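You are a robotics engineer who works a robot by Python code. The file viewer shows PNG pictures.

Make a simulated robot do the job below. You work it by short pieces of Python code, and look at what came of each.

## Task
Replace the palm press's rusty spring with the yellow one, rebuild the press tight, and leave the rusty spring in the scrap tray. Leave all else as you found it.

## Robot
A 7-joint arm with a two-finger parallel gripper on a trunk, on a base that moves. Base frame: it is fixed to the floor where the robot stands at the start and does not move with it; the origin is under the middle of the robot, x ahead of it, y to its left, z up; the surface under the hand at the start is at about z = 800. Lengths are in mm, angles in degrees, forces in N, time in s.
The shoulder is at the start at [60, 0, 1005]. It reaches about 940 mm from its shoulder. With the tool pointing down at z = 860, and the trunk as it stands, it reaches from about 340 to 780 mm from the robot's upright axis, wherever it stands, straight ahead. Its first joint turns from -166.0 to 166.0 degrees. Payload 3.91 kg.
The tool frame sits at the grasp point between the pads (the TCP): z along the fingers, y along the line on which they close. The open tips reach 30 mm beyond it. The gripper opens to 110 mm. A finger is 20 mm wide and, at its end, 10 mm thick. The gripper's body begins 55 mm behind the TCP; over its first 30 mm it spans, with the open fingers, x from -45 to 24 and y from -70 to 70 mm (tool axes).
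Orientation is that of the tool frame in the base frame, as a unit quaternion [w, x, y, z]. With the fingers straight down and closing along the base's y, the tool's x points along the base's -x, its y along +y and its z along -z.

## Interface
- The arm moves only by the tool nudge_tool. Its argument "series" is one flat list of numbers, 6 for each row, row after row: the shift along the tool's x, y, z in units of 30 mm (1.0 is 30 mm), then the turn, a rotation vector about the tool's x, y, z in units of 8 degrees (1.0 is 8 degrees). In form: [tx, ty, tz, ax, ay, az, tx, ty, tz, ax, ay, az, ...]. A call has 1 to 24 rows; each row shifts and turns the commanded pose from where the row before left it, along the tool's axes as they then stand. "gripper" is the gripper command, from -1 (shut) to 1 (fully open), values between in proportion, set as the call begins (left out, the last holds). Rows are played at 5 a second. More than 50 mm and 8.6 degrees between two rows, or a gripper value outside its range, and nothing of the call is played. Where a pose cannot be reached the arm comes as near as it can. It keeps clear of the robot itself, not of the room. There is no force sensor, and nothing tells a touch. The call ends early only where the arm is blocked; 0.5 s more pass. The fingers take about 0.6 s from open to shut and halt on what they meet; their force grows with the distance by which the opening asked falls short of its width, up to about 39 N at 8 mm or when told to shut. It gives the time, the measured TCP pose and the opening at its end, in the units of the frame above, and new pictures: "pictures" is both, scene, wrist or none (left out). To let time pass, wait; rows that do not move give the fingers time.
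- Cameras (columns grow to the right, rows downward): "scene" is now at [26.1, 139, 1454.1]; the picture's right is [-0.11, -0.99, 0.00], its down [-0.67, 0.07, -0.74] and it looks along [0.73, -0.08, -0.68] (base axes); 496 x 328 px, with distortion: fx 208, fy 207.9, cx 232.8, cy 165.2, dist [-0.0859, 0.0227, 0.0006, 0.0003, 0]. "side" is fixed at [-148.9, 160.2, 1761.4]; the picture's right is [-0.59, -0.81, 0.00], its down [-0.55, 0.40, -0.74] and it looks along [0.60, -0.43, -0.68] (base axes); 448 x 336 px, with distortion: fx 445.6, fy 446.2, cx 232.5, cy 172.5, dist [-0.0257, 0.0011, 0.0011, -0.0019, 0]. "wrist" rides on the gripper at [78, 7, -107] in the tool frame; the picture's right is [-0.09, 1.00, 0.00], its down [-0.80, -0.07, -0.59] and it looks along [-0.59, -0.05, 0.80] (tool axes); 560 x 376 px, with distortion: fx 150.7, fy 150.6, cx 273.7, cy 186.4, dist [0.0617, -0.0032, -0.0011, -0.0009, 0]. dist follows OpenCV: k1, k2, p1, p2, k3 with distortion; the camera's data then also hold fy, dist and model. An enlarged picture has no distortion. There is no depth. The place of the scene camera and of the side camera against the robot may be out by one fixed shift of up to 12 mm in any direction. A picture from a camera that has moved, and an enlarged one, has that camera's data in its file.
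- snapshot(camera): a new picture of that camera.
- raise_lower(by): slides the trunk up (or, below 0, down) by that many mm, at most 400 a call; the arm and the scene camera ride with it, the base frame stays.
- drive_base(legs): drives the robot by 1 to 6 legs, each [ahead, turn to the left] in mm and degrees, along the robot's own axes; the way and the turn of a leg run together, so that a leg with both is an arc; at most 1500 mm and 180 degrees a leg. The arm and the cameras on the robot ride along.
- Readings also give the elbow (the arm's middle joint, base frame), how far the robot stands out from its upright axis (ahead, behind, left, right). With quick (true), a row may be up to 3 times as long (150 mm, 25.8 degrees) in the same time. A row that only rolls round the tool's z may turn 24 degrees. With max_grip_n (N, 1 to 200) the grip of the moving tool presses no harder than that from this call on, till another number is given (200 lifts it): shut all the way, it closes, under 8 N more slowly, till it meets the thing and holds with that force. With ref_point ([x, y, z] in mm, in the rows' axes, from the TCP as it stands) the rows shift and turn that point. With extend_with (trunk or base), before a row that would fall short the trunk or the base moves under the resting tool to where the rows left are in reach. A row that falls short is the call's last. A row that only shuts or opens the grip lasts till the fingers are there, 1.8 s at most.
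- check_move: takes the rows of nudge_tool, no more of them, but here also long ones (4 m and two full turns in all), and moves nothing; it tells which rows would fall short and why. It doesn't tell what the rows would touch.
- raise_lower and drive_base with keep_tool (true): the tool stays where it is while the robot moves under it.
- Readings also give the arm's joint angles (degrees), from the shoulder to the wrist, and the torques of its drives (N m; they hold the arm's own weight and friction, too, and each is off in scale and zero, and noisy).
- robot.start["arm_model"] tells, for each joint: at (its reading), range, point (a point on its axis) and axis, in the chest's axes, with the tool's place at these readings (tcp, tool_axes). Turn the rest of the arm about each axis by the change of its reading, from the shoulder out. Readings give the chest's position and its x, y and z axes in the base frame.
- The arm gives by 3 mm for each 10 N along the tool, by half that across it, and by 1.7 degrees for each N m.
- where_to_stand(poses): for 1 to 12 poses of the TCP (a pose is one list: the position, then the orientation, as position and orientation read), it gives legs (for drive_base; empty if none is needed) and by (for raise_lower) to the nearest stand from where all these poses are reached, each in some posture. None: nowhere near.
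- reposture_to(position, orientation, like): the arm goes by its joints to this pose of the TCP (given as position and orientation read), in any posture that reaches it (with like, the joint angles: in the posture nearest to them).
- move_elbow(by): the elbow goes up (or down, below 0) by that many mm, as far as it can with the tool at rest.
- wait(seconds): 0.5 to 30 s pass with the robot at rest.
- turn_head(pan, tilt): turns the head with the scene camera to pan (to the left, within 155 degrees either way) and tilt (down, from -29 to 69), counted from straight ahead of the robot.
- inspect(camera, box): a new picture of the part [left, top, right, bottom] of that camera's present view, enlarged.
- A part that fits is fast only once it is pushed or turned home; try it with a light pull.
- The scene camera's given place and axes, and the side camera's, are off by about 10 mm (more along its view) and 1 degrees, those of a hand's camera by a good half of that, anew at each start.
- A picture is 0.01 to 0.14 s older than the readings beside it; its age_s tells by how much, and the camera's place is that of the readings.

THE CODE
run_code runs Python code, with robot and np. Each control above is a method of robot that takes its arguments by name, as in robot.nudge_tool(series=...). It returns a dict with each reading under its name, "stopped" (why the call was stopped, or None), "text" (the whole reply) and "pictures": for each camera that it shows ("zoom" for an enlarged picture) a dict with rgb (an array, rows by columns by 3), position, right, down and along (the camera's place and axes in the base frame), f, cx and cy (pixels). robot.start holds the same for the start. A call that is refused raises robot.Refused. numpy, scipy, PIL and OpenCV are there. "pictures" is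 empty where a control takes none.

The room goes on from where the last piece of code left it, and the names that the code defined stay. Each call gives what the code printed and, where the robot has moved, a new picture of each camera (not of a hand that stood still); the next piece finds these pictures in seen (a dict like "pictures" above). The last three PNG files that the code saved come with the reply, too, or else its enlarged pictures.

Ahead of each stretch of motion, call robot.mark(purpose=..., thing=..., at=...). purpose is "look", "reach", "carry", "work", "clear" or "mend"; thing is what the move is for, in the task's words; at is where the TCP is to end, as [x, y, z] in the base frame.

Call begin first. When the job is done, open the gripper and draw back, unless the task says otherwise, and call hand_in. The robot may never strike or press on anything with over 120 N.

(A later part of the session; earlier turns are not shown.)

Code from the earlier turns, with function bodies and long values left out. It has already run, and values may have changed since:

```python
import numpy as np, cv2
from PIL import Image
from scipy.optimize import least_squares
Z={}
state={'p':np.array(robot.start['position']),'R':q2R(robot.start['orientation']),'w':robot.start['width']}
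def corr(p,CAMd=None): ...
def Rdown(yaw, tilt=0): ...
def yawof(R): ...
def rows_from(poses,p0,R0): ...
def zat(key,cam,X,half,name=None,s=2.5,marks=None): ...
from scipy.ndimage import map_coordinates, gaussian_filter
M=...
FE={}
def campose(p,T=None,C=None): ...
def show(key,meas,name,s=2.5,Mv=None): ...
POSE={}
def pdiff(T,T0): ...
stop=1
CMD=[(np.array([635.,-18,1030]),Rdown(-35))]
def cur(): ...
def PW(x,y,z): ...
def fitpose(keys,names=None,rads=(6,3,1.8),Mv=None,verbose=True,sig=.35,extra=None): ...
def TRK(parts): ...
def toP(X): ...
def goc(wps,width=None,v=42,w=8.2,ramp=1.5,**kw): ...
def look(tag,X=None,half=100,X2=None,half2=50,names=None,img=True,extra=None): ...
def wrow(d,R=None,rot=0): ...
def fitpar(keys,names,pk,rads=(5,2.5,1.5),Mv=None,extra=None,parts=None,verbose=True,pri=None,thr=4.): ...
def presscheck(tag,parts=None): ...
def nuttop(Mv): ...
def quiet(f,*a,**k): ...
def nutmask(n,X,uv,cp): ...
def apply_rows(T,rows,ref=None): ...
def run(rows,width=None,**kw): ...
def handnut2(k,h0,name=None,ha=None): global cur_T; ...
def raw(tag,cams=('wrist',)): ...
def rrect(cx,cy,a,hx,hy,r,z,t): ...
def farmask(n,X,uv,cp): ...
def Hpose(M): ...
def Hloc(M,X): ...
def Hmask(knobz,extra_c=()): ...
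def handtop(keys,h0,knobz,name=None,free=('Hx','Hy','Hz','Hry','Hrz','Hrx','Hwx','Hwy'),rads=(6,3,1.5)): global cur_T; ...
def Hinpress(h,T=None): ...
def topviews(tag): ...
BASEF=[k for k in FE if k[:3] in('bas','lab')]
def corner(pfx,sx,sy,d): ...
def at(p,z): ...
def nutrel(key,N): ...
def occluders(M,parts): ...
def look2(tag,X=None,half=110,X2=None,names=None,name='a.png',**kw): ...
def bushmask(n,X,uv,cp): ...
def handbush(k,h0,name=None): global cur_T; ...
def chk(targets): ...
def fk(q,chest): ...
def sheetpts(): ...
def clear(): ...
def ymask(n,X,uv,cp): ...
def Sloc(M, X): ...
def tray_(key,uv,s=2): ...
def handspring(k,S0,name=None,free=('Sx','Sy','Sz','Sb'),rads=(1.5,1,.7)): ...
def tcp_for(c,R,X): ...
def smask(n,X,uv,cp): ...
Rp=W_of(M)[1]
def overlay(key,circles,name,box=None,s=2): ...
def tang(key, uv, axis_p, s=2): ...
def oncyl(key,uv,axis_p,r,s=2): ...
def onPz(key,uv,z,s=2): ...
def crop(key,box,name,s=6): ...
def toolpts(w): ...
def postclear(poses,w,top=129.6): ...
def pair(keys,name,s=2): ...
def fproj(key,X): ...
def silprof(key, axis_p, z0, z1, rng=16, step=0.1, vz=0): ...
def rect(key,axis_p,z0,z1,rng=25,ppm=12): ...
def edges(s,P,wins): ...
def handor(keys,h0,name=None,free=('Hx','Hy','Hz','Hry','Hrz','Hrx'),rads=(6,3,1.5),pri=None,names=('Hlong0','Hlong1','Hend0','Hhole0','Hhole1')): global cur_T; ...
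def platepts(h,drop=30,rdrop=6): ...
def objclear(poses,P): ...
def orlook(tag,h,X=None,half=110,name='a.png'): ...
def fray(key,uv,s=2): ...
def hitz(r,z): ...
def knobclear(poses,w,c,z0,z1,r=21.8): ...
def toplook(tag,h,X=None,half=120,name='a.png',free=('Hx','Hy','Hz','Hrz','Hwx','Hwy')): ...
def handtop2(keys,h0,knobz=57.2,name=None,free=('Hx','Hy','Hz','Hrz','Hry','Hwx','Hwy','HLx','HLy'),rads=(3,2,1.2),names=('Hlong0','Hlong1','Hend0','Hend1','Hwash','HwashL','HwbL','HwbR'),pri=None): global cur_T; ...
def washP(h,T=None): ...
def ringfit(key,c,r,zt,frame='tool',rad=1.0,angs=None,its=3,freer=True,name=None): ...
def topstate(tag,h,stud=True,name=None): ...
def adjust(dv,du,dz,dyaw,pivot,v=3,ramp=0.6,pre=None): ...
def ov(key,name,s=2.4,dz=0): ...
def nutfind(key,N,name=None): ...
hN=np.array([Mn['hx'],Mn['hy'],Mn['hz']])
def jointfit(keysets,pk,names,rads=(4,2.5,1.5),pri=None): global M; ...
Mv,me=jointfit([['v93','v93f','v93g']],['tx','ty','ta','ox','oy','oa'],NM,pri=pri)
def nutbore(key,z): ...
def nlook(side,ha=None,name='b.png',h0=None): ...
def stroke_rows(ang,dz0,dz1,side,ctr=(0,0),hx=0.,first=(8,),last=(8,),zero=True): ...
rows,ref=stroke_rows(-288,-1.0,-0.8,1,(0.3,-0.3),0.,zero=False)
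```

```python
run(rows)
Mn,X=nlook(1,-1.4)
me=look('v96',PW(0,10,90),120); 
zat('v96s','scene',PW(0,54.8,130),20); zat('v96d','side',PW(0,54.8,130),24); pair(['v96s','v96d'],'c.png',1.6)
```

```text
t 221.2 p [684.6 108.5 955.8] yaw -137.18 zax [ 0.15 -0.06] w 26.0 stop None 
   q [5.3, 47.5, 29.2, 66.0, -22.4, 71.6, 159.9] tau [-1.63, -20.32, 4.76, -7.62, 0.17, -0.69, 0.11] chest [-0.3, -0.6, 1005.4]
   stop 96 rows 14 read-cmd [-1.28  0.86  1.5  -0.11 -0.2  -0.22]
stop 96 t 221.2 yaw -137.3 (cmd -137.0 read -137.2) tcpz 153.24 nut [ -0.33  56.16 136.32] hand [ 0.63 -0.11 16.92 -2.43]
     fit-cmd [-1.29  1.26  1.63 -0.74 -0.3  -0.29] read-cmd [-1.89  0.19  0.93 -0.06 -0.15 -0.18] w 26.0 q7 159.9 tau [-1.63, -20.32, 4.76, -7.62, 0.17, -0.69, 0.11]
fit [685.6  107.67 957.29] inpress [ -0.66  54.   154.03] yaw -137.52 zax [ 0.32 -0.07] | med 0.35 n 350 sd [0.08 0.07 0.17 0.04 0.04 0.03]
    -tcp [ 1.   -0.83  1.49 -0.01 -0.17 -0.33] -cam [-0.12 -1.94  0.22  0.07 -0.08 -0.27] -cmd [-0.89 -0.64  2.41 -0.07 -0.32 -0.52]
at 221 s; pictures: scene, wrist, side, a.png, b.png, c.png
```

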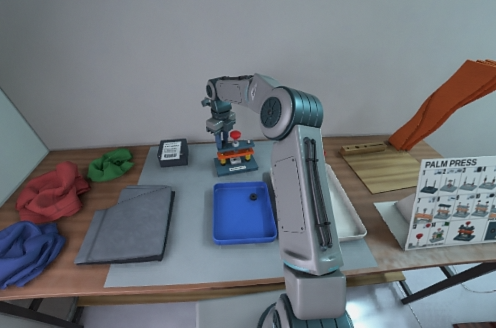

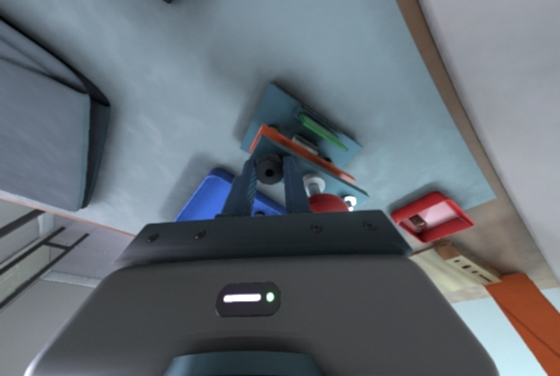

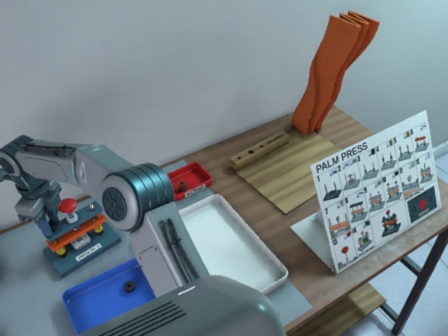

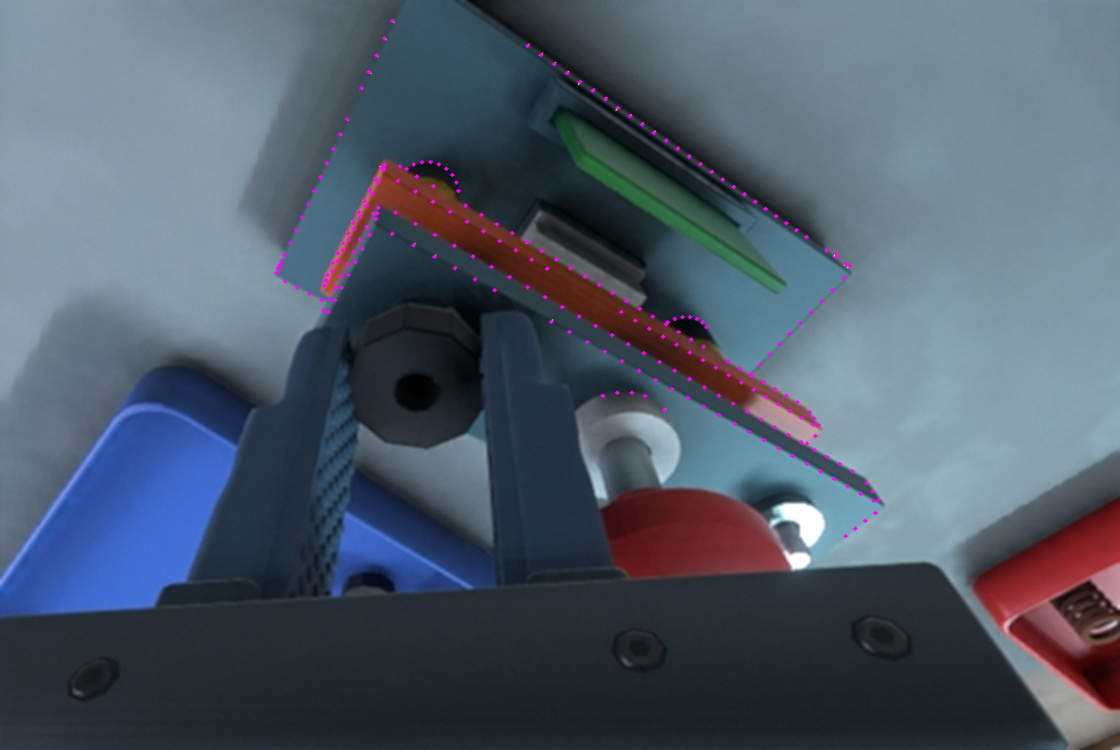

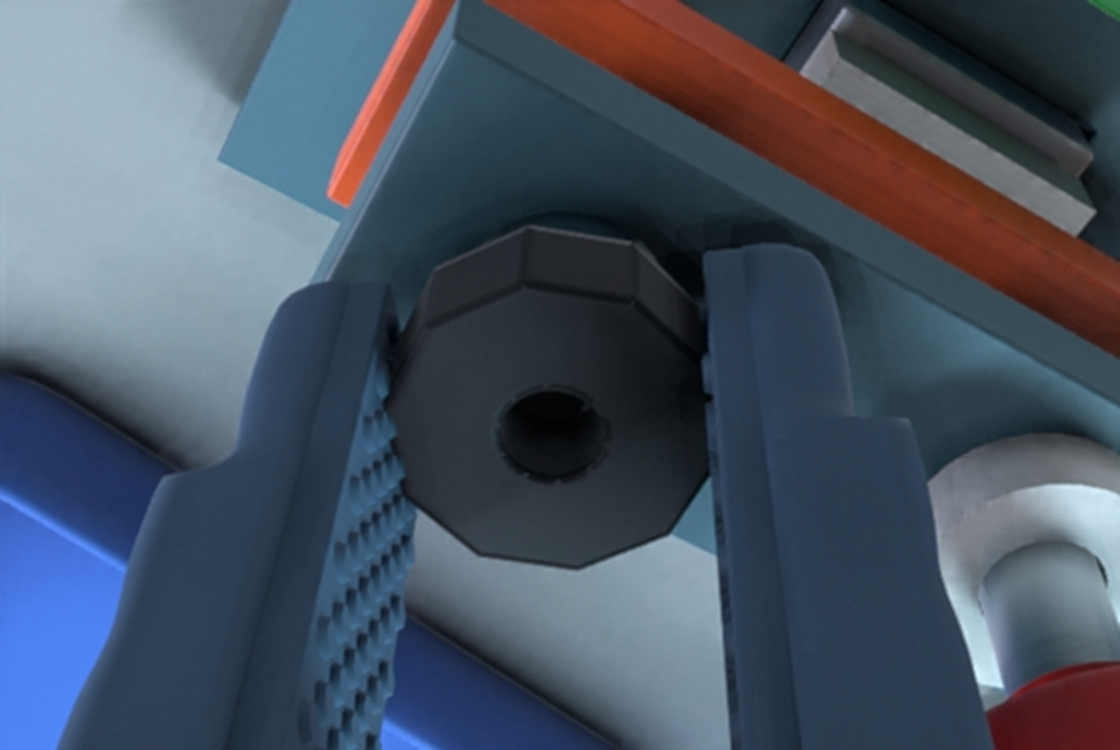

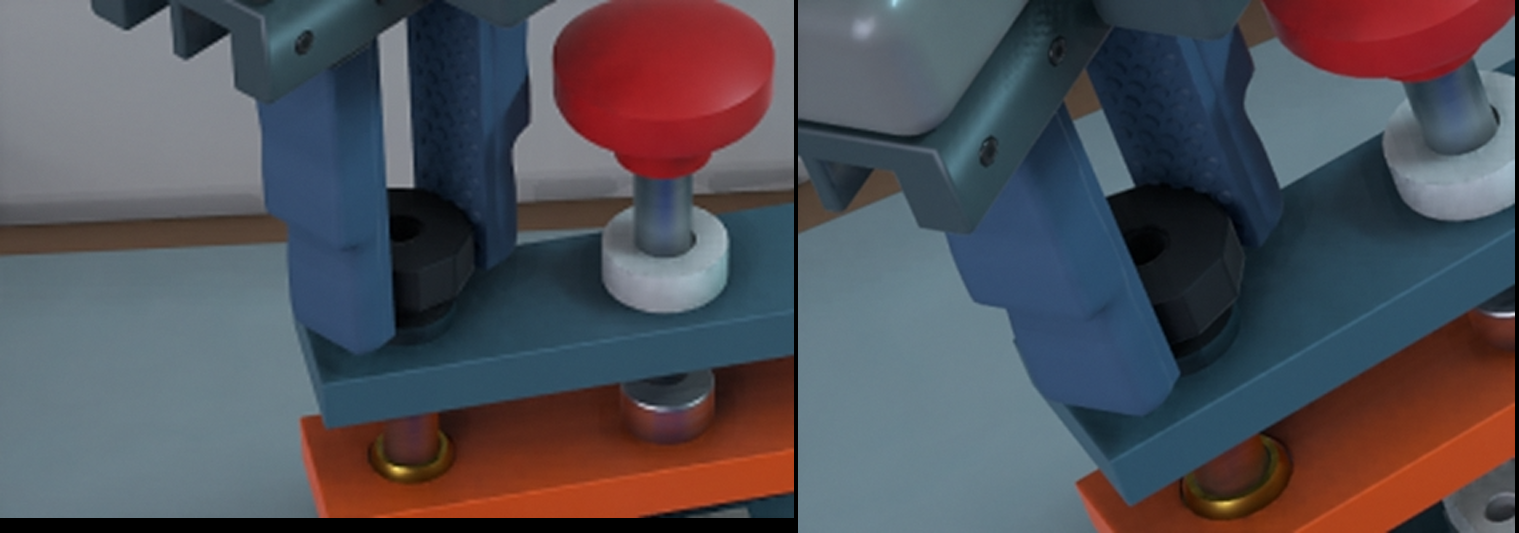

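```python
def windback2(side,z_end,ang,off=(0,0),out=1.5,width=35.5,top=174.):
    T=CMD[-1]; y0=yawof(T[1]); s=np.sign(ang); y=side*M['pd']; z0=toP(T[0])[2]; o=Rp@np.array([off[0],off[1],0])
    tg=[(T[0]+[0,0,1.0],T[1]),(PW(0,y,z0+.4*(top-z0)),Rdown(y0+s*4)),(PW(0,y+side*out,top),Rdown(y0+s*12.3))]
    rows=list(rows_from(tg,*T)); mid=abs(ang)-12.3-10.3; n=int(np.ceil(mid/23.9))
    rows+=[np.array([0,0,0,0,0,-s*mid/n/8])]*n
    T2=apply_rows(T,rows)
    end=[(PW(0,y,top-2)+o,Rdown(y0+ang-s*2))]
    if top-z_end>10: end+=[(PW(0,y,top-.42*(top-z_end))+o,Rdown(y0+ang))]
    end+=[(PW(0,y,z_end)+o,Rdown(y0+ang))]
    rows+=list(rows_from(end,*T2))
    return run(rows,width=width,show=False)
state['held']=[]; state['parts']={'or','top'}
robot.mark(purpose='work',thing='left nut',at=[float(x) for x in PW(0,54.82,153.5)])
windback2(1,169.5,288)
Mn,X=nlook(1,-1.4,h0=[0,0,33.5,2.])
zat('v97s','scene',PW(0,54.8,130),20); zat('v97d','side',PW(0,54.8,130),24); pair(['v97s','v97d'],'c.png',1.6)
```

```text
stop 97 rows 17 read-cmd [-0.79  0.83  1.06 -0.19  0.06  0.39]
stop 97 t 225.0 yaw 151.1 (cmd 151.0 read 151.4) tcpz 170.76 nut [ -0.52  54.95 136.54] hand [-0.08 -0.29 34.22 -1.7 ]
     fit-cmd [-0.77 -0.11  1.26 -0.19 -0.27  0.11] read-cmd [-0.36  0.13  0.94 -0.22  0.06  0.4 ] w 36.2 q7 -110.9 tau [-0.56, -20.97, 8.5, -3.73, 0.04, 0.09, 0.08]
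at 225 s; pictures: scene, wrist, side, b.png, c.png
```

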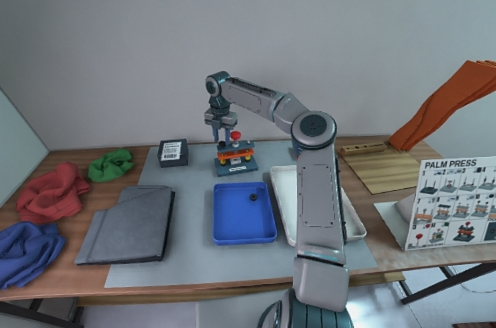

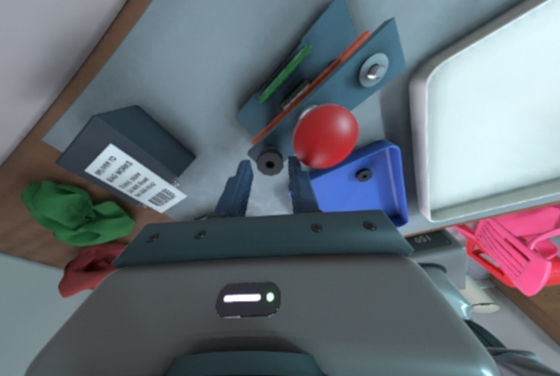

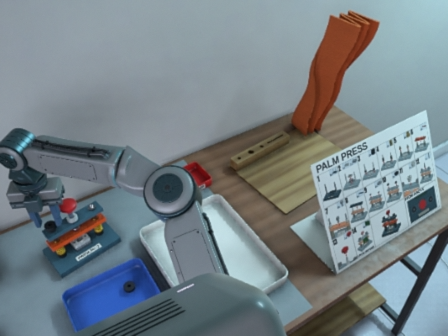

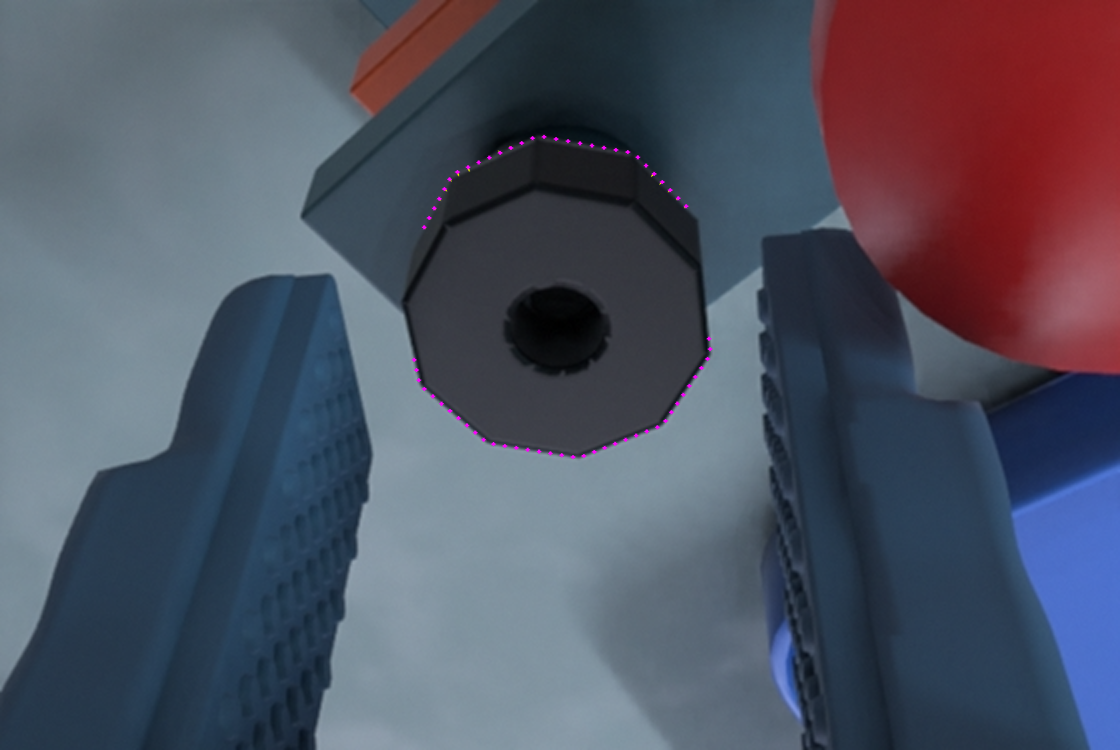

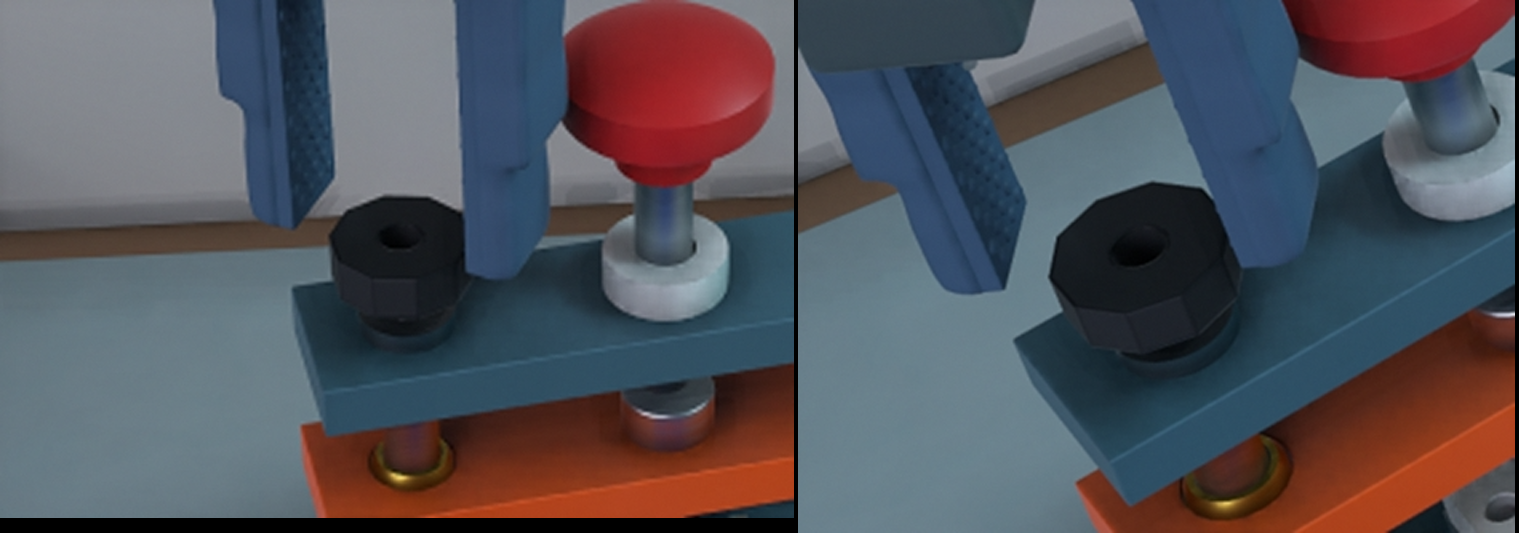

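```python
print([k for k in FE if 'nut' in k.lower()], TRK({'or','top','nutL'})[-6:])
for k in Z:
    if Z[k].get('cam')=='side': print(k,Z[k].get('stop'),round(Z[k]['f']),Z[k].get('parts'),fproj(k,PW(0,54.82,133)).round(0),fproj(k,PW(0,-54.82,133)).round(0))
```

```text
['nutL', 'nutholeL', 'nutR', 'nutholeR', 'hnut', 'hnutb', 'qnut'] ['or6', 'or7', 'or8', 'or9', 'or10', 'or11']
side0 0 1850 {'nutL', 'top', 'nutR', 'or'} [[100. 140.]] [[267.  47.]]
side_sp 0 1346 {'nutL', 'top', 'nutR', 'or'} [[-457.  350.]] [[-335.  282.]]
side_f 0 2119 {'nutL', 'top', 'nutR', 'or'} [[-277.  170.]] [[-84.  63.]]
side_sh 0 796 {'nutL', 'top', 'nutR', 'or'} [[-299.  226.]] [[-227.  186.]]
d1 1 1644 {'nutL', 'top', 'nutR', 'or'} [[121. 231.]] [[270. 149.]]
d2 2 1643 {'nutL', 'top', 'nutR', 'or'} [[125. 243.]] [[274. 160.]]
d5 5 2597 {'nutL', 'top', 'nutR', 'or'} [[  2. 273.]] [[238. 142.]]
d5b 5 2174 {'nutL', 'top', 'nutR', 'or'} [[ 88. 130.]] [[285.  21.]]
d7 7 2174 {'nutL', 'top', 'nutR', 'or'} [[ 88. 130.]] [[285.  21.]]
d9 9 2174 {'nutL', 'top', 'nutR', 'or'} [[ 88. 130.]] [[285.  21.]]
d11 11 2174 {'nutL', 'top', 'nutR', 'or'} [[ 88. 130.]] [[285.  21.]]
dd 30 2174 {'top', 'or'} [[ 88. 130.]] [[285.  21.]]
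d38 38 2177 {'or'} [[117. 214.]] [[314. 104.]]
d45 45 2203 set() [[ 91. 142.]] [[290.  31.]]
d53b 53 2601 {'nospringR', 'nobushR'} [[-303.  255.]] [[-67. 124.]]
d54 54 2185 {'nospringR', 'nobushR'} [[-429.  361.]] [[-231.  251.]]
d56 56 819 {'nospringR', 'nobushR'} [[-230.  284.]] [[-156.  243.]]
d56s 56 2597 {'nospringR', 'nobushR'} [[-1265.   494.]] [[-1029.   363.]]
d57 57 2597 {'nospringR', 'nobushR'} [[-1271.   517.]] [[-1035.   387.]]
d57w 57 755 {'nospringR', 'nobushR'} [[-188.  282.]] [[-120.  244.]]
d59 59 2348 {'nospringR', 'nobushR'} [[ 34. 257.]] [[247. 139.]]
v59d 59 2470 {'nospringR', 'nobushR'} [[ -4. 281.]] [[220. 157.]]
v68d 68 4933 {'nobushR'} [[-231.  407.]] [[216. 158.]]
v69d 69 4933 {'nobushR'} [[-254.  329.]] [[193.  81.]]
v76d 76 2177 set() [[ 92. 150.]] [[290.  40.]]
v84d 84 2351 {'or'} [[108. 215.]] [[321.  96.]]
v88d 88 2348 {'or'} [[103. 204.]] [[316.  86.]]
v90d 90 1972 {'or', 'top'} [[114. 167.]] [[293.  68.]]
v93d 93 4105 {'or', 'top'} [[216. 163.]] [[588. -44.]]
v94d 94 4105 {'or', 'top'} [[216. 163.]] [[588. -44.]]
v96d 96 4105 {'or', 'top'} [[216. 163.]] [[588. -44.]]
v97d 97 4105 {'or', 'top'} [[216. 163.]] [[588. -44.]]
at 225 s; pictures: none, as the robot has not moved
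```

```python
def nutside(key,side,z0,ph0=None,name=None,skip=None,verbose=True):
    """height and phase of a nut on its stud from its dark outline in a fixed camera"""
    p=Z[key]; im=gaussian_filter(p['rgb'].astype(float).mean(2),.7); ppm=p['f']/np.linalg.norm(corr(p)['position']-PW(0,side*54.82,130))
    def outline(z,ph,du,dv):
        a=np.radians(ph+36*np.arange(10)); X=np.array([PW(M['nR']*np.cos(t),side*M['pd']+M['nR']*np.sin(t),zz) for zz in(z-.35,z-10.0) for t in a])
        uv=fproj(key,X)+[du,dv]; h=cv2.convexHull(uv.astype(np.float32),returnPoints=False).ravel(); return uv,h
    best=None
    for ph in ([ph0] if ph0 is not None else [0,12,24]):
        x=np.array([z0,ph,0.])
        for rad in(2.2,1.2,.7):
            uv,h=outline(x[0],x[1],x[2],0); c=uv.mean(0); obs=[]
            for i,j in zip(h,np.roll(h,-1)):
                e=uv[j]-uv[i]; n=np.array([e[1],-e[0]])/np.linalg.norm(e); n*=np.sign(n@((uv[i]+uv[j])/2-c))
                for t in np.linspace(.15,.85,6):
                    q=uv[i]+t*e; s=np.arange(-rad*ppm,rad*ppm,.2); pr=map_coordinates(im,[q[1]+s*n[1],q[0]+s*n[0]],order=1); g=np.gradient(gaussian_filter(pr,2)); k=np.argmax(g)
                    if 1<k<len(s)-2 and g[k]>1.0 and pr[max(0,k-10)]<50: obs.append((i,j,q+s[k]*n))
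            def f(x):
                uv,_=outline(x[0],x[1],x[2],0); r=[]
                for i,j,q in obs:
                    e=uv[j]-uv[i]; r.append((e[0]*(q[1]-uv[i][1])-e[1]*(q[0]-uv[i][0]))/np.linalg.norm(e)/ppm)
                return np.array(r)
            sol=least_squares(f,x,loss='cauchy',f_scale=.12); x=sol.x
        sc=(np.abs(f(x))<.15).sum()
        if best is None or sc>best[0]: best=(sc,x,len(obs),obs)
    sc,x,n,obs=best
    if verbose: print(key,'z %.2f phase %.1f du %.2fmm inl %d/%d'%(x[0],x[1]%36,x[2]/ppm,sc,n))
    if name:
        s=4; img=cv2.resize(p['rgb'],None,fx=s,fy=s,interpolation=cv2.INTER_CUBIC).copy(); uv,h=outline(x[0],x[1],x[2],0)
        for q in uv[h]: cv2.circle(img,(int((q[0]+.5)*s),int((q[1]+.5)*s)),2,(255,255,0),-1)
        for _,_,q in obs: cv2.circle(img,(int((q[0]+.5)*s),int((q[1]+.5)*s)),1,(255,0,255),-1)
        c=((uv.mean(0)+.5)*s).astype(int); r_=int(30*ppm*s); Image.fromarray(cv2.resize(img[max(0,c[1]-r_):c[1]+r_,max(0,c[0]-r_):c[0]+r_],(700,700))).save(name)
    return x
nutside('v97d',1,136.3,name='a.png'); nutside('v94d',1,137.8); nutside('v93d',1,148.4); nutside('v96d',1,136.3)
for k in('side0','d1','d2','d5b','d7','d9','d11'): nutside(k,1,132.8,0,name='b.png' if k=='d7' else None)
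nutside('side0',-1,132.8,0)
```

```text
v97d z 136.92 phase 2.0 du 0.24mm inl 29/38
v94d z 139.45 phase 1.6 du 0.68mm inl 19/22
v93d z 150.63 phase 1.4 du 0.20mm inl 29/37
v96d z 136.87 phase 34.8 du 0.35mm inl 9/13
side0 z 133.28 phase 35.9 du -0.00mm inl 27/28
d1 z 133.12 phase 0.4 du 0.01mm inl 28/28
d2 z 133.20 phase 35.7 du 0.07mm inl 27/27
d5b z 133.25 phase 35.6 du 0.19mm inl 27/32
d7 z 133.23 phase 35.8 du 0.20mm inl 26/31
d9 z 133.17 phase 35.8 du 0.25mm inl 26/31
d11 z 133.16 phase 0.3 du 0.28mm inl 28/31
side0 z 133.41 phase 0.6 du -0.18mm inl 26/30
at 225 s; pictures: a.png, b.png
```

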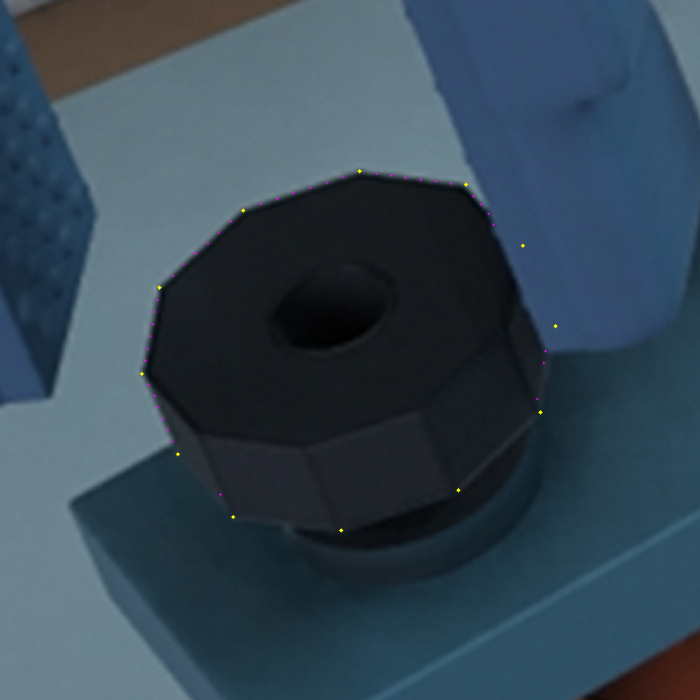

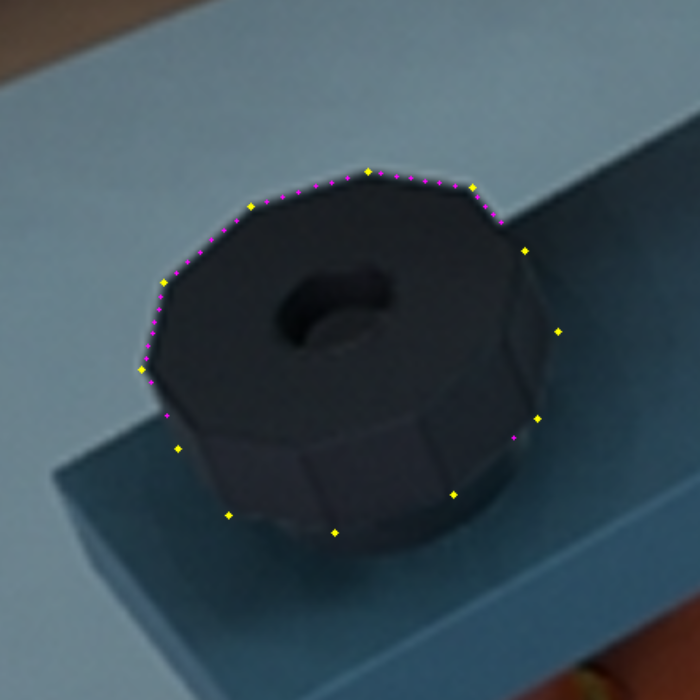

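```python
def sidez(side,z0,ph0=None,name=None):
    k='z%d'%stop; zat(k,'side',PW(0,side*54.8,130),24); return nutside(k,side,z0,ph0,name)
c0=CMD[-1][0].copy()
goc([(PW(0.2,54.7,153.3),None,8)],ramp=0.8)
Mn,X=nlook(1,-1.4,h0=[0,0,17.7,2.])
assert abs(Mn['hx'])<2.5 and abs(Mn['hy'])<2.5
rows,ref=stroke_rows(-288,-0.3,-0.6,1,(0.3,-0.1),0.,zero=True)
run(rows,width=0)
Mn,X=nlook(1,-1.4); sidez(1,135.9,0,'a.png')
```

```text
t 225.9 p [686.  109.9 956.7] yaw 151.40 zax [-0.03 -0.11] w 36.2 stop None 
   q [21.6, 66.1, 76.9, 65.8, -63.0, 88.8, -110.3] tau [-0.13, -21.51, 8.94, -3.38, -0.13, 0.0, 0.11] chest [-0.1, -0.1, 1008.3]
   stop 98 rows 3 read-cmd [-0.37  1.37  0.56 -0.12  0.03  0.37]
stop 98 t 225.9 yaw 151.1 (cmd 151.0 read 151.4) tcpz 154.24 nut [ -0.61  54.78 136.49] hand [-0.16  0.31 17.75 -1.59]
     fit-cmd [-0.6   0.21  0.94 -0.12 -0.23  0.07] read-cmd [-0.37  1.43  0.14 -0.11  0.03  0.4 ] w 36.2 q7 -110.3 tau [-0.13, -21.51, 8.94, -3.38, -0.13, 0.0, 0.11]
t 229.6 p [685.9 108.8 956.4] yaw -136.93 zax [ 0.15 -0.06] w 27.7 stop None 
   q [6.1, 47.8, 30.9, 65.9, -23.7, 72.1, 160.2] tau [-1.07, -21.77, 5.04, -7.59, 0.18, 0.01, 0.15] chest [-0.8, -0.6, 1004.6]
   stop 99 rows 15 read-cmd [-0.69  0.66 -0.07 -0.09 -0.12  0.09]
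stop 99 t 229.6 yaw -137.1 (cmd -137.0 read -136.9) tcpz 153.50 nut [ -0.24  54.41 135.78] hand [-0.16 -0.11 17.72 -1.82]
     fit-cmd [-0.37 -0.29  1.1  -0.18 -0.23 -0.12] read-cmd [-0.57  0.29  0.74 -0.06 -0.15  0.07] w 27.7 q7 160.2 tau [-1.07, -21.77, 5.04, -7.59, 0.18, 0.01, 0.15]
z99 z 135.95 phase 1.8 du 0.29mm inl 10/10
at 230 s; pictures: scene, wrist, side, b.png, a.png
```

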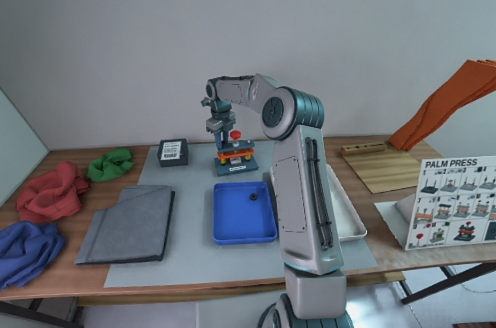

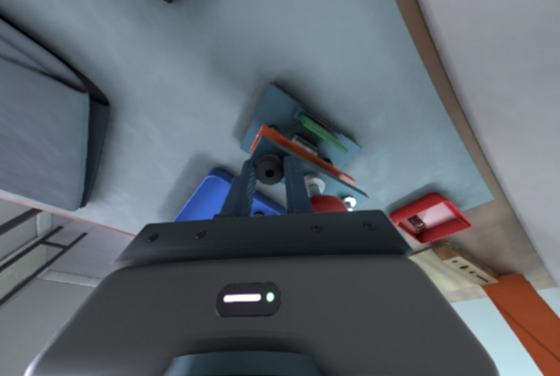

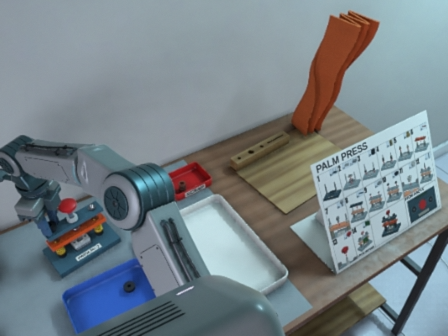

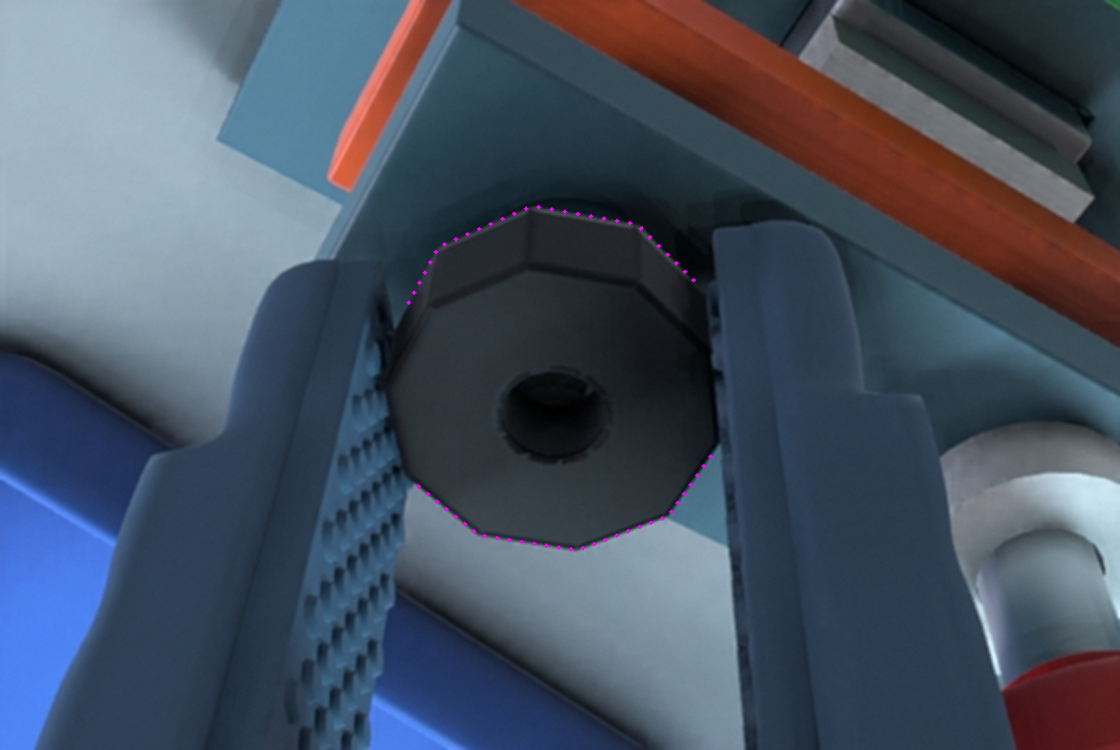

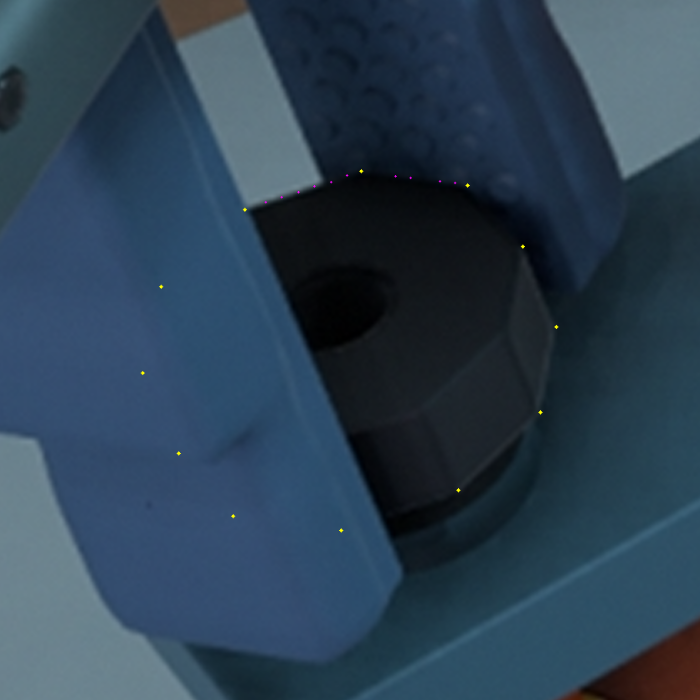

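```python
def windback2(side,z_end,ang,off=(0,0),out=1.5,width=35.5,top=174.):
    T=CMD[-1]; y0=yawof(T[1]); s=np.sign(ang); y=side*M['pd']; z0=toP(T[0])[2]; o=Rp@np.array([off[0],off[1],0])
    tg=[(T[0]+[0,0,.8],T[1]),(PW(0,y,z0+.4*(top-z0)),Rdown(y0+s*4)),(PW(0,y+side*out,top),Rdown(y0+s*12.3))]
    rows=list(rows_from(tg,*T)); mid=abs(ang)-12.3-10.3; n=int(np.ceil(mid/23.9))
    rows+=[np.array([0,0,0,0,0,-s*mid/n/8])]*n
    T2=apply_rows(T,rows); R1=Rdown(y0+ang)
    end=[(PW(0,y,top-2)+o,Rdown(y0+ang-s*2)),(PW(0,y,top-6)+o,R1),(PW(0,y,z_end+5)+o,R1),(PW(0,y,z_end)+o,R1)]
    rows+=list(rows_from(end,*T2))
    return run(rows,width=width,show=False)
def cycle(side,zs_,ang=288,off=(0.3,-0.1),ctr=(0.3,-0.1),bias=-0.3):
    # zs_: nut height as the side camera reads it
    quiet(windback2,side,zs_+bias+17.0,ang,off=off)
    Mn,X=nlook(side,-1.4,h0=[0,0,17.7,2.]); x=sidez(side,zs_,None); e=pdiff(cur(),CMD[-1])
    if abs(Mn['hx'])>2.6 or abs(Mn['hy'])>3 or e[2]>2.6 or abs(Mn['ha'])>8: print('CHECK'); return x[0],False
    rows,ref=stroke_rows(-ang,-0.3,-0.6,side,ctr,0.)
    quiet(run,rows,width=0); Mn,X=nlook(side,-1.4)
    return x[0]-1.26*ang/360,True
zL,ok=cycle(1,135.95)
if ok: zL,ok=cycle(1,zL)
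print(zL,ok); sidez(1,zL,1.5,'a.png')
```

```text
stop 100 t 233.8 yaw 150.8 (cmd 151.0 read 151.2) tcpz 153.54 nut [ -0.56  54.77 135.49] hand [-0.48 -0.5  18.05 -1.61]
     fit-cmd [-0.74 -0.75  0.89  0.09 -0.19 -0.17] read-cmd [-0.47 -0.11  0.79 -0.   -0.    0.18] w 35.8 q7 -110.5 tau [-0.13, -22.0, 8.72, -4.23, -0.12, 0.0, 0.13]
z100 z 135.88 phase 1.5 du 0.12mm inl 28/34
stop 101 t 237.4 yaw -137.1 (cmd -137.0 read -136.9) tcpz 153.18 nut [ -0.14  54.41 134.97] hand [-0.59 -0.11 18.21 -0.86]
     fit-cmd [ 0.06 -0.04  1.43  0.02 -0.16 -0.09] read-cmd [-0.37  0.49  0.89  0.04 -0.11  0.07] w 26.5 q7 160.2 tau [-0.66, -20.71, 4.57, -6.68, 0.11, -0.06, 0.04]
stop 102 t 241.9 yaw 150.8 (cmd 151.0 read 151.0) tcpz 152.27 nut [ -0.55  54.78 134.42] hand [-0.07  0.55 17.85 -0.7 ]
     fit-cmd [-0.58  0.41  0.69 -0.04 -0.19 -0.25] read-cmd [-0.97  0.79  0.47 -0.11  0.03  0.04] w 35.5 q7 -109.8 tau [-0.58, -22.24, 8.89, -3.84, 0.0, 0.1, 0.15]
z102 z 134.86 phase 0.7 du 0.24mm inl 28/30
stop 103 t 245.6 yaw -137.6 (cmd -137.0 read -137.3) tcpz 152.01 nut [ -0.13  54.42 134.  ] hand [-0.14 -0.1  18.01 -1.62]
     fit-cmd [-0.29 -0.29  1.34 -0.11 -0.25 -0.58] read-cmd [ 0.03  0.89  1.07 -0.17 -0.19 -0.29] w 27.2 q7 160.8 tau [-2.62, -20.81, 5.62, -6.34, 0.61, 0.17, 0.13]
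133.85132846405727 True
z103 z 133.69 phase 35.0 du -0.15mm inl 13/15
at 246 s; pictures: scene, wrist, side, b.png, a.png
```

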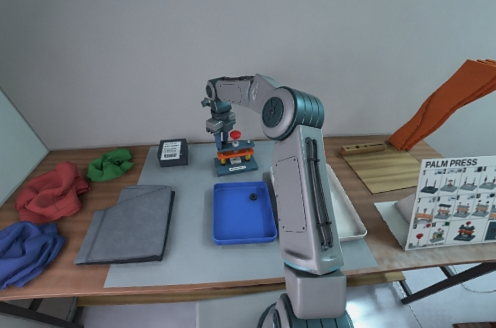

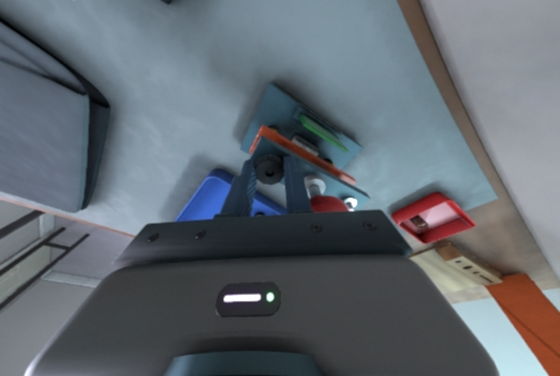

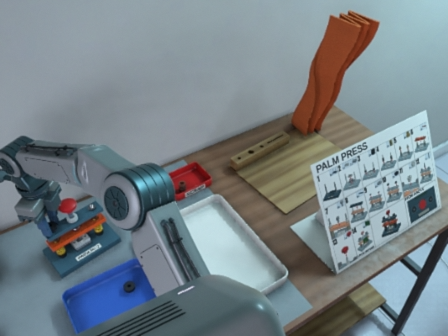

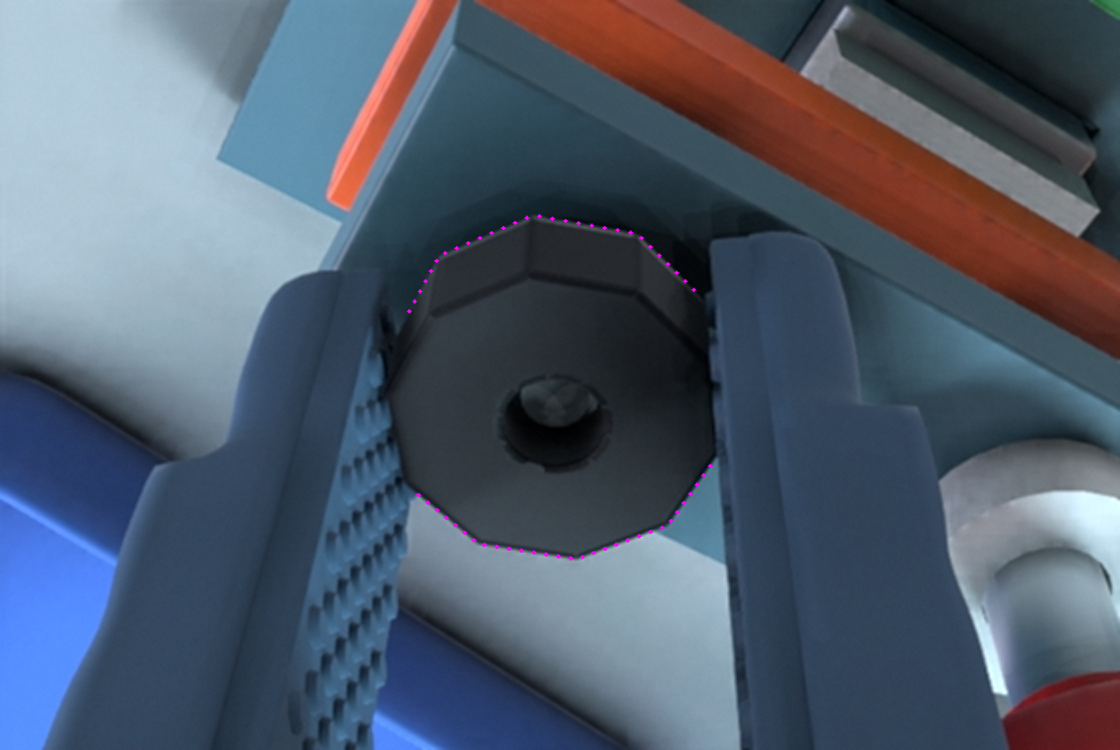

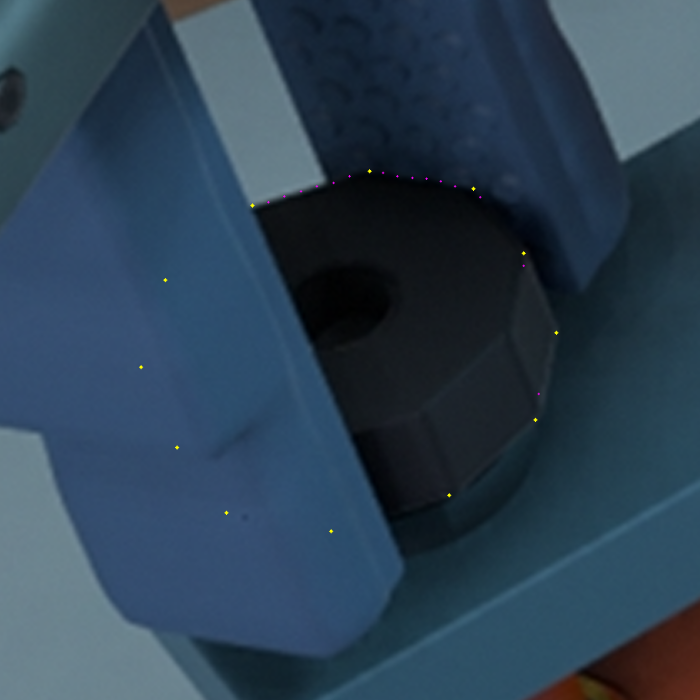

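```python
print([(k,Z[k]['stop']) for k in Z if Z[k].get('cam')=='wrist' and Z[k].get('stop') in(2,3,4,5,7,9,18,19,22,23,24,26) and Z[k]['f']>600])
def nutrect(key,h,ppm=40,r=7.5,gain=None):
    # view of the nut's top plane, in tool axes
    p=Z[key]; o,A=campose(p); T=POSE[p['stop']]; s=np.arange(-r,r,1/ppm); Yy,Xx=np.meshgrid(s,-s)
    X=np.c_[Xx.ravel()+h[0],Yy.ravel()+h[1],np.full(Xx.size,h[2])]@T[1].T+T[0]; d=(X-o)@A
    u=(p['cx']+p['f']*d[:,0]/d[:,2]).reshape(Xx.shape).astype(np.float32); v=(p['cy']+p['f']*d[:,1]/d[:,2]).reshape(Xx.shape).astype(np.float32)
    im=cv2.remap(p['rgb'],u,v,cv2.INTER_CUBIC).astype(float); g=gain or 150/np.percentile(im,80); return np.clip(im*g,0,255).astype(np.uint8)
ims=[]
for k in('w18f','w2f','n103f'):
    if k in Z:
        Mv=handnut2(k,[0,0,17.7,2.]); ims.append(nutrect(k,[Mv['hx'],Mv['hy'],Mv['hz']],30))
Image.fromarray(np.hstack(ims)).save('a.png')
```

```text
[('w2f', 2), ('w2g', 2), ('w3f', 3), ('w4f', 4), ('w5f', 5), ('w5g', 5), ('w7f', 7), ('w9f', 9), ('w18f', 18), ('w19f', 19), ('w22f', 22), ('w23f', 23), ('w24f', 24), ('w26f', 26)]
   nut in hand [-0.58 -3.32 18.23 -2.18] inliers 49 / 63
   nut in hand [ 2.6  -0.58 14.32 11.44] inliers 16 / 23
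   nut in hand [-0.14 -0.1  18.01 -1.62] inliers 59 / 59
at 246 s; pictures: a.png
```

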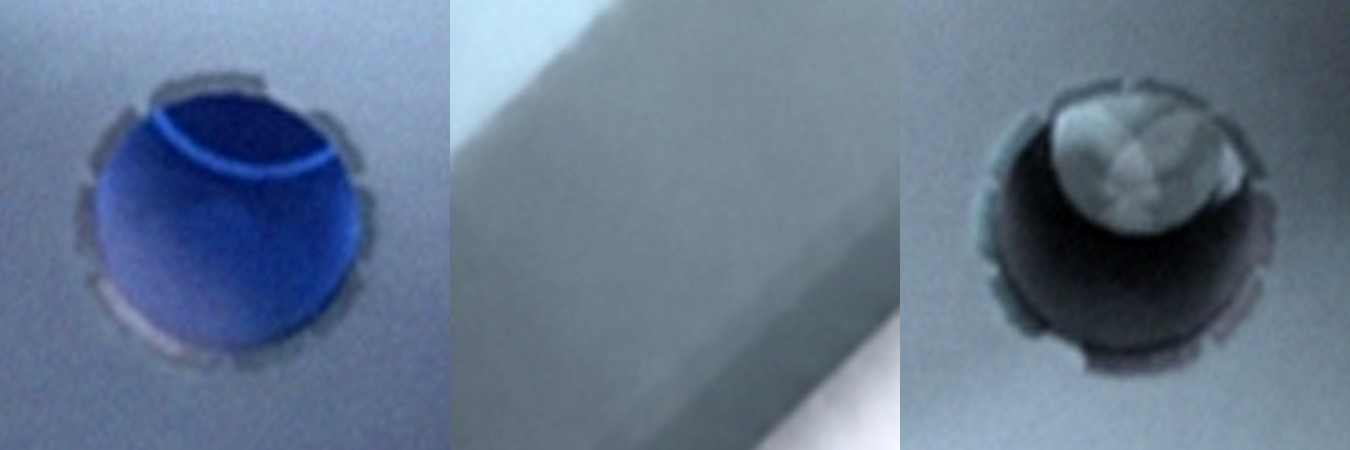

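```python
def studdepth(k,h0=(0,0,17.7,2.),verbose=True):
    Mv=quiet(handnut2,k,list(h0)); h=[Mv['hx'],Mv['hy'],Mv['hz']]; im=nutrect(k,h,30); g=gaussian_filter(im.astype(float).mean(2),2.5)
    # profile along the direction of view, through the nut's axis
    o=POSE[Z[k]['stop']][1].T@(campose(Z[k])[0]-POSE[Z[k]['stop']][0]); e=o[:2]-h[:2]; L=np.linalg.norm(e); e/=L; slope=L/(h[2]-o[2])
    s=np.arange(-6,6,.02); pr=np.mean([map_coordinates(g,[225-30*(s*e[0]-w*e[1]),225+30*(s*e[1]+w*e[0])],order=1) for w in(-.4,-.2,0,.2,.4)],0); dg=np.gradient(pr)
    m=(s>-2.6)&(s<2.5); i=np.argmax(np.where(m,dg,-9)); m2=(s>3.6)&(s<4.7); j=np.argmax(np.where(m2,np.abs(dg),-9))
    d=(s[i]+2.97)/slope
    if verbose: print(k,np.round(h,2),'tip far edge %.2f bore near edge %.2f depth %.2f'%(s[i],s[j],d))
    return im,d
ims=[studdepth(k)[0] for k in('w19f','w3f','n103f')]
for k in('w4f','w5f','w23f','w24f','n101f','n102f'): studdepth(k)
Image.fromarray(np.hstack(ims)).save('a.png')
Mv,me=presscheck('pc103'); show('pc103',me['pc103'],'b.png',2,Mv)
for k in('side0','d1'):
    Mv,me=fitpar([k],BASEF+['spacerL','spacerR'],['px','py','yaw'],rads=(1.2,.6),verbose=False); print(k,np.round([Mv[q]-M[q] for q in('px','py','yaw')],2))
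Mv,me=fitpar(['pc103'],BASEF+['spacerL','spacerR'],['px','py','yaw'],rads=(1.2,.6),verbose=False); print('now',np.round([Mv[q]-M[q] for q in('px','py','yaw')],2))
```

```text
w19f [-1.45  0.09 16.91] tip far edge -0.86 bore near edge 4.36 depth 3.18
w3f [-0.82  0.69 17.83] tip far edge -0.86 bore near edge 4.34 depth 3.24
n103f [-0.14 -0.1  18.01] tip far edge -0.22 bore near edge 4.44 depth 4.25
w4f [-0.85 -0.13 17.92] tip far edge 1.06 bore near edge 4.42 depth 6.17
w5f [-0.75 -0.16 17.78] tip far edge 1.74 bore near edge 4.38 depth 7.21
w23f [-1.12  1.04 15.74] tip far edge -0.24 bore near edge 4.40 depth 4.10
w24f [-0.98 -0.12 15.97] tip far edge 2.50 bore near edge 4.28 depth 8.23
n101f [-0.6  -0.1  18.22] tip far edge 0.46 bore near edge 4.20 depth 5.28
n102f [-0.07  0.55 17.84] tip far edge 1.92 bore near edge 4.34 depth 7.57
press by side cam: d [-0.27  0.23  0.19]
side0 [0.3  0.14 0.13]
d1 [0.17 0.16 0.16]
now [-0.36  0.07  0.05]
at 246 s; pictures: a.png, b.png
```

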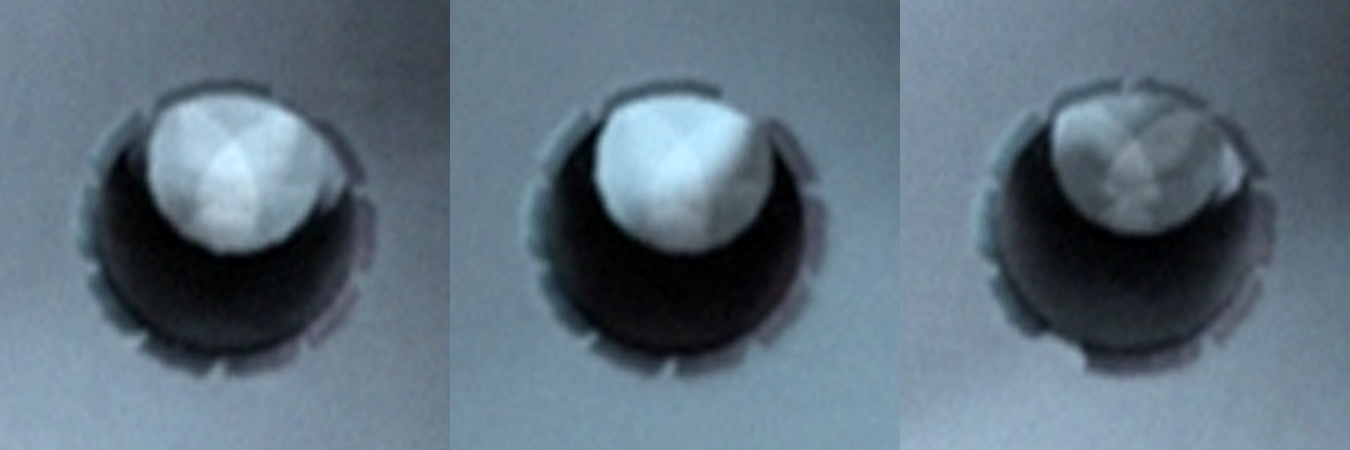

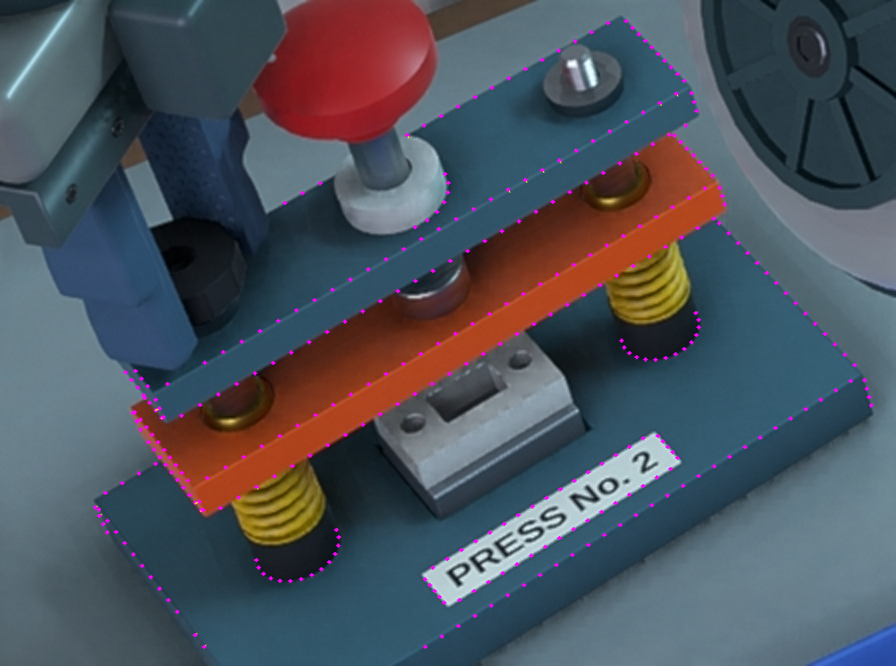

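```python
quiet(windback2,1,133.85-0.3+17.0,288,off=(0.3,-0.1))
Mn,X=nlook(1,-1.4,h0=[0,0,17.7,2.]); x=sidez(1,133.85,None); e=pdiff(cur(),CMD[-1])
assert abs(Mn['hx'])<2.6 and abs(Mn['hy'])<3 and e[2]<2.6 and abs(Mn['ha'])<8
rows,ref=stroke_rows(-252,-0.2,-0.5,1,(0.3,-0.1),0.)
quiet(run,rows,width=0); Mn,X=nlook(1,-1.4)
im,d=studdepth('n%df'%stop); Image.fromarray(im).save('a.png')
```

```text
stop 104 t 250.0 yaw 150.8 (cmd 151.0 read 151.1) tcpz 150.33 nut [ -0.53  54.77 133.41] hand [ 0.19 -0.75 16.92 -0.93]
     fit-cmd [-1.35 -0.65 -0.22  0.12  0.01 -0.22] read-cmd [-1.87  0.19 -0.11  0.06  0.22  0.15] w 35.4 q7 -109.9 tau [-0.91, -21.61, 8.71, -4.11, -0.03, 0.06, 0.07]
z104 z 133.76 phase 1.3 du 0.06mm inl 23/29
stop 105 t 253.4 yaw -100.7 (cmd -101.0 read -101.0) tcpz 149.69 nut [ -0.28  54.46 132.7 ] hand [ 0.19 -0.13 16.99 -0.66]
     fit-cmd [-0.47 -0.54 -0.16  0.02 -0.07  0.26] read-cmd [-0.37 -0.51 -1.61  0.02  0.16  0.04] w 27.4 q7 127.5 tau [-1.96, -22.81, 6.88, -7.73, 0.38, -0.37, 0.16]
n105f [ 0.19 -0.13 16.98] tip far edge 1.54 bore near edge 4.34 depth 6.94
at 253 s; pictures: scene, wrist, side, b.png, a.png
```

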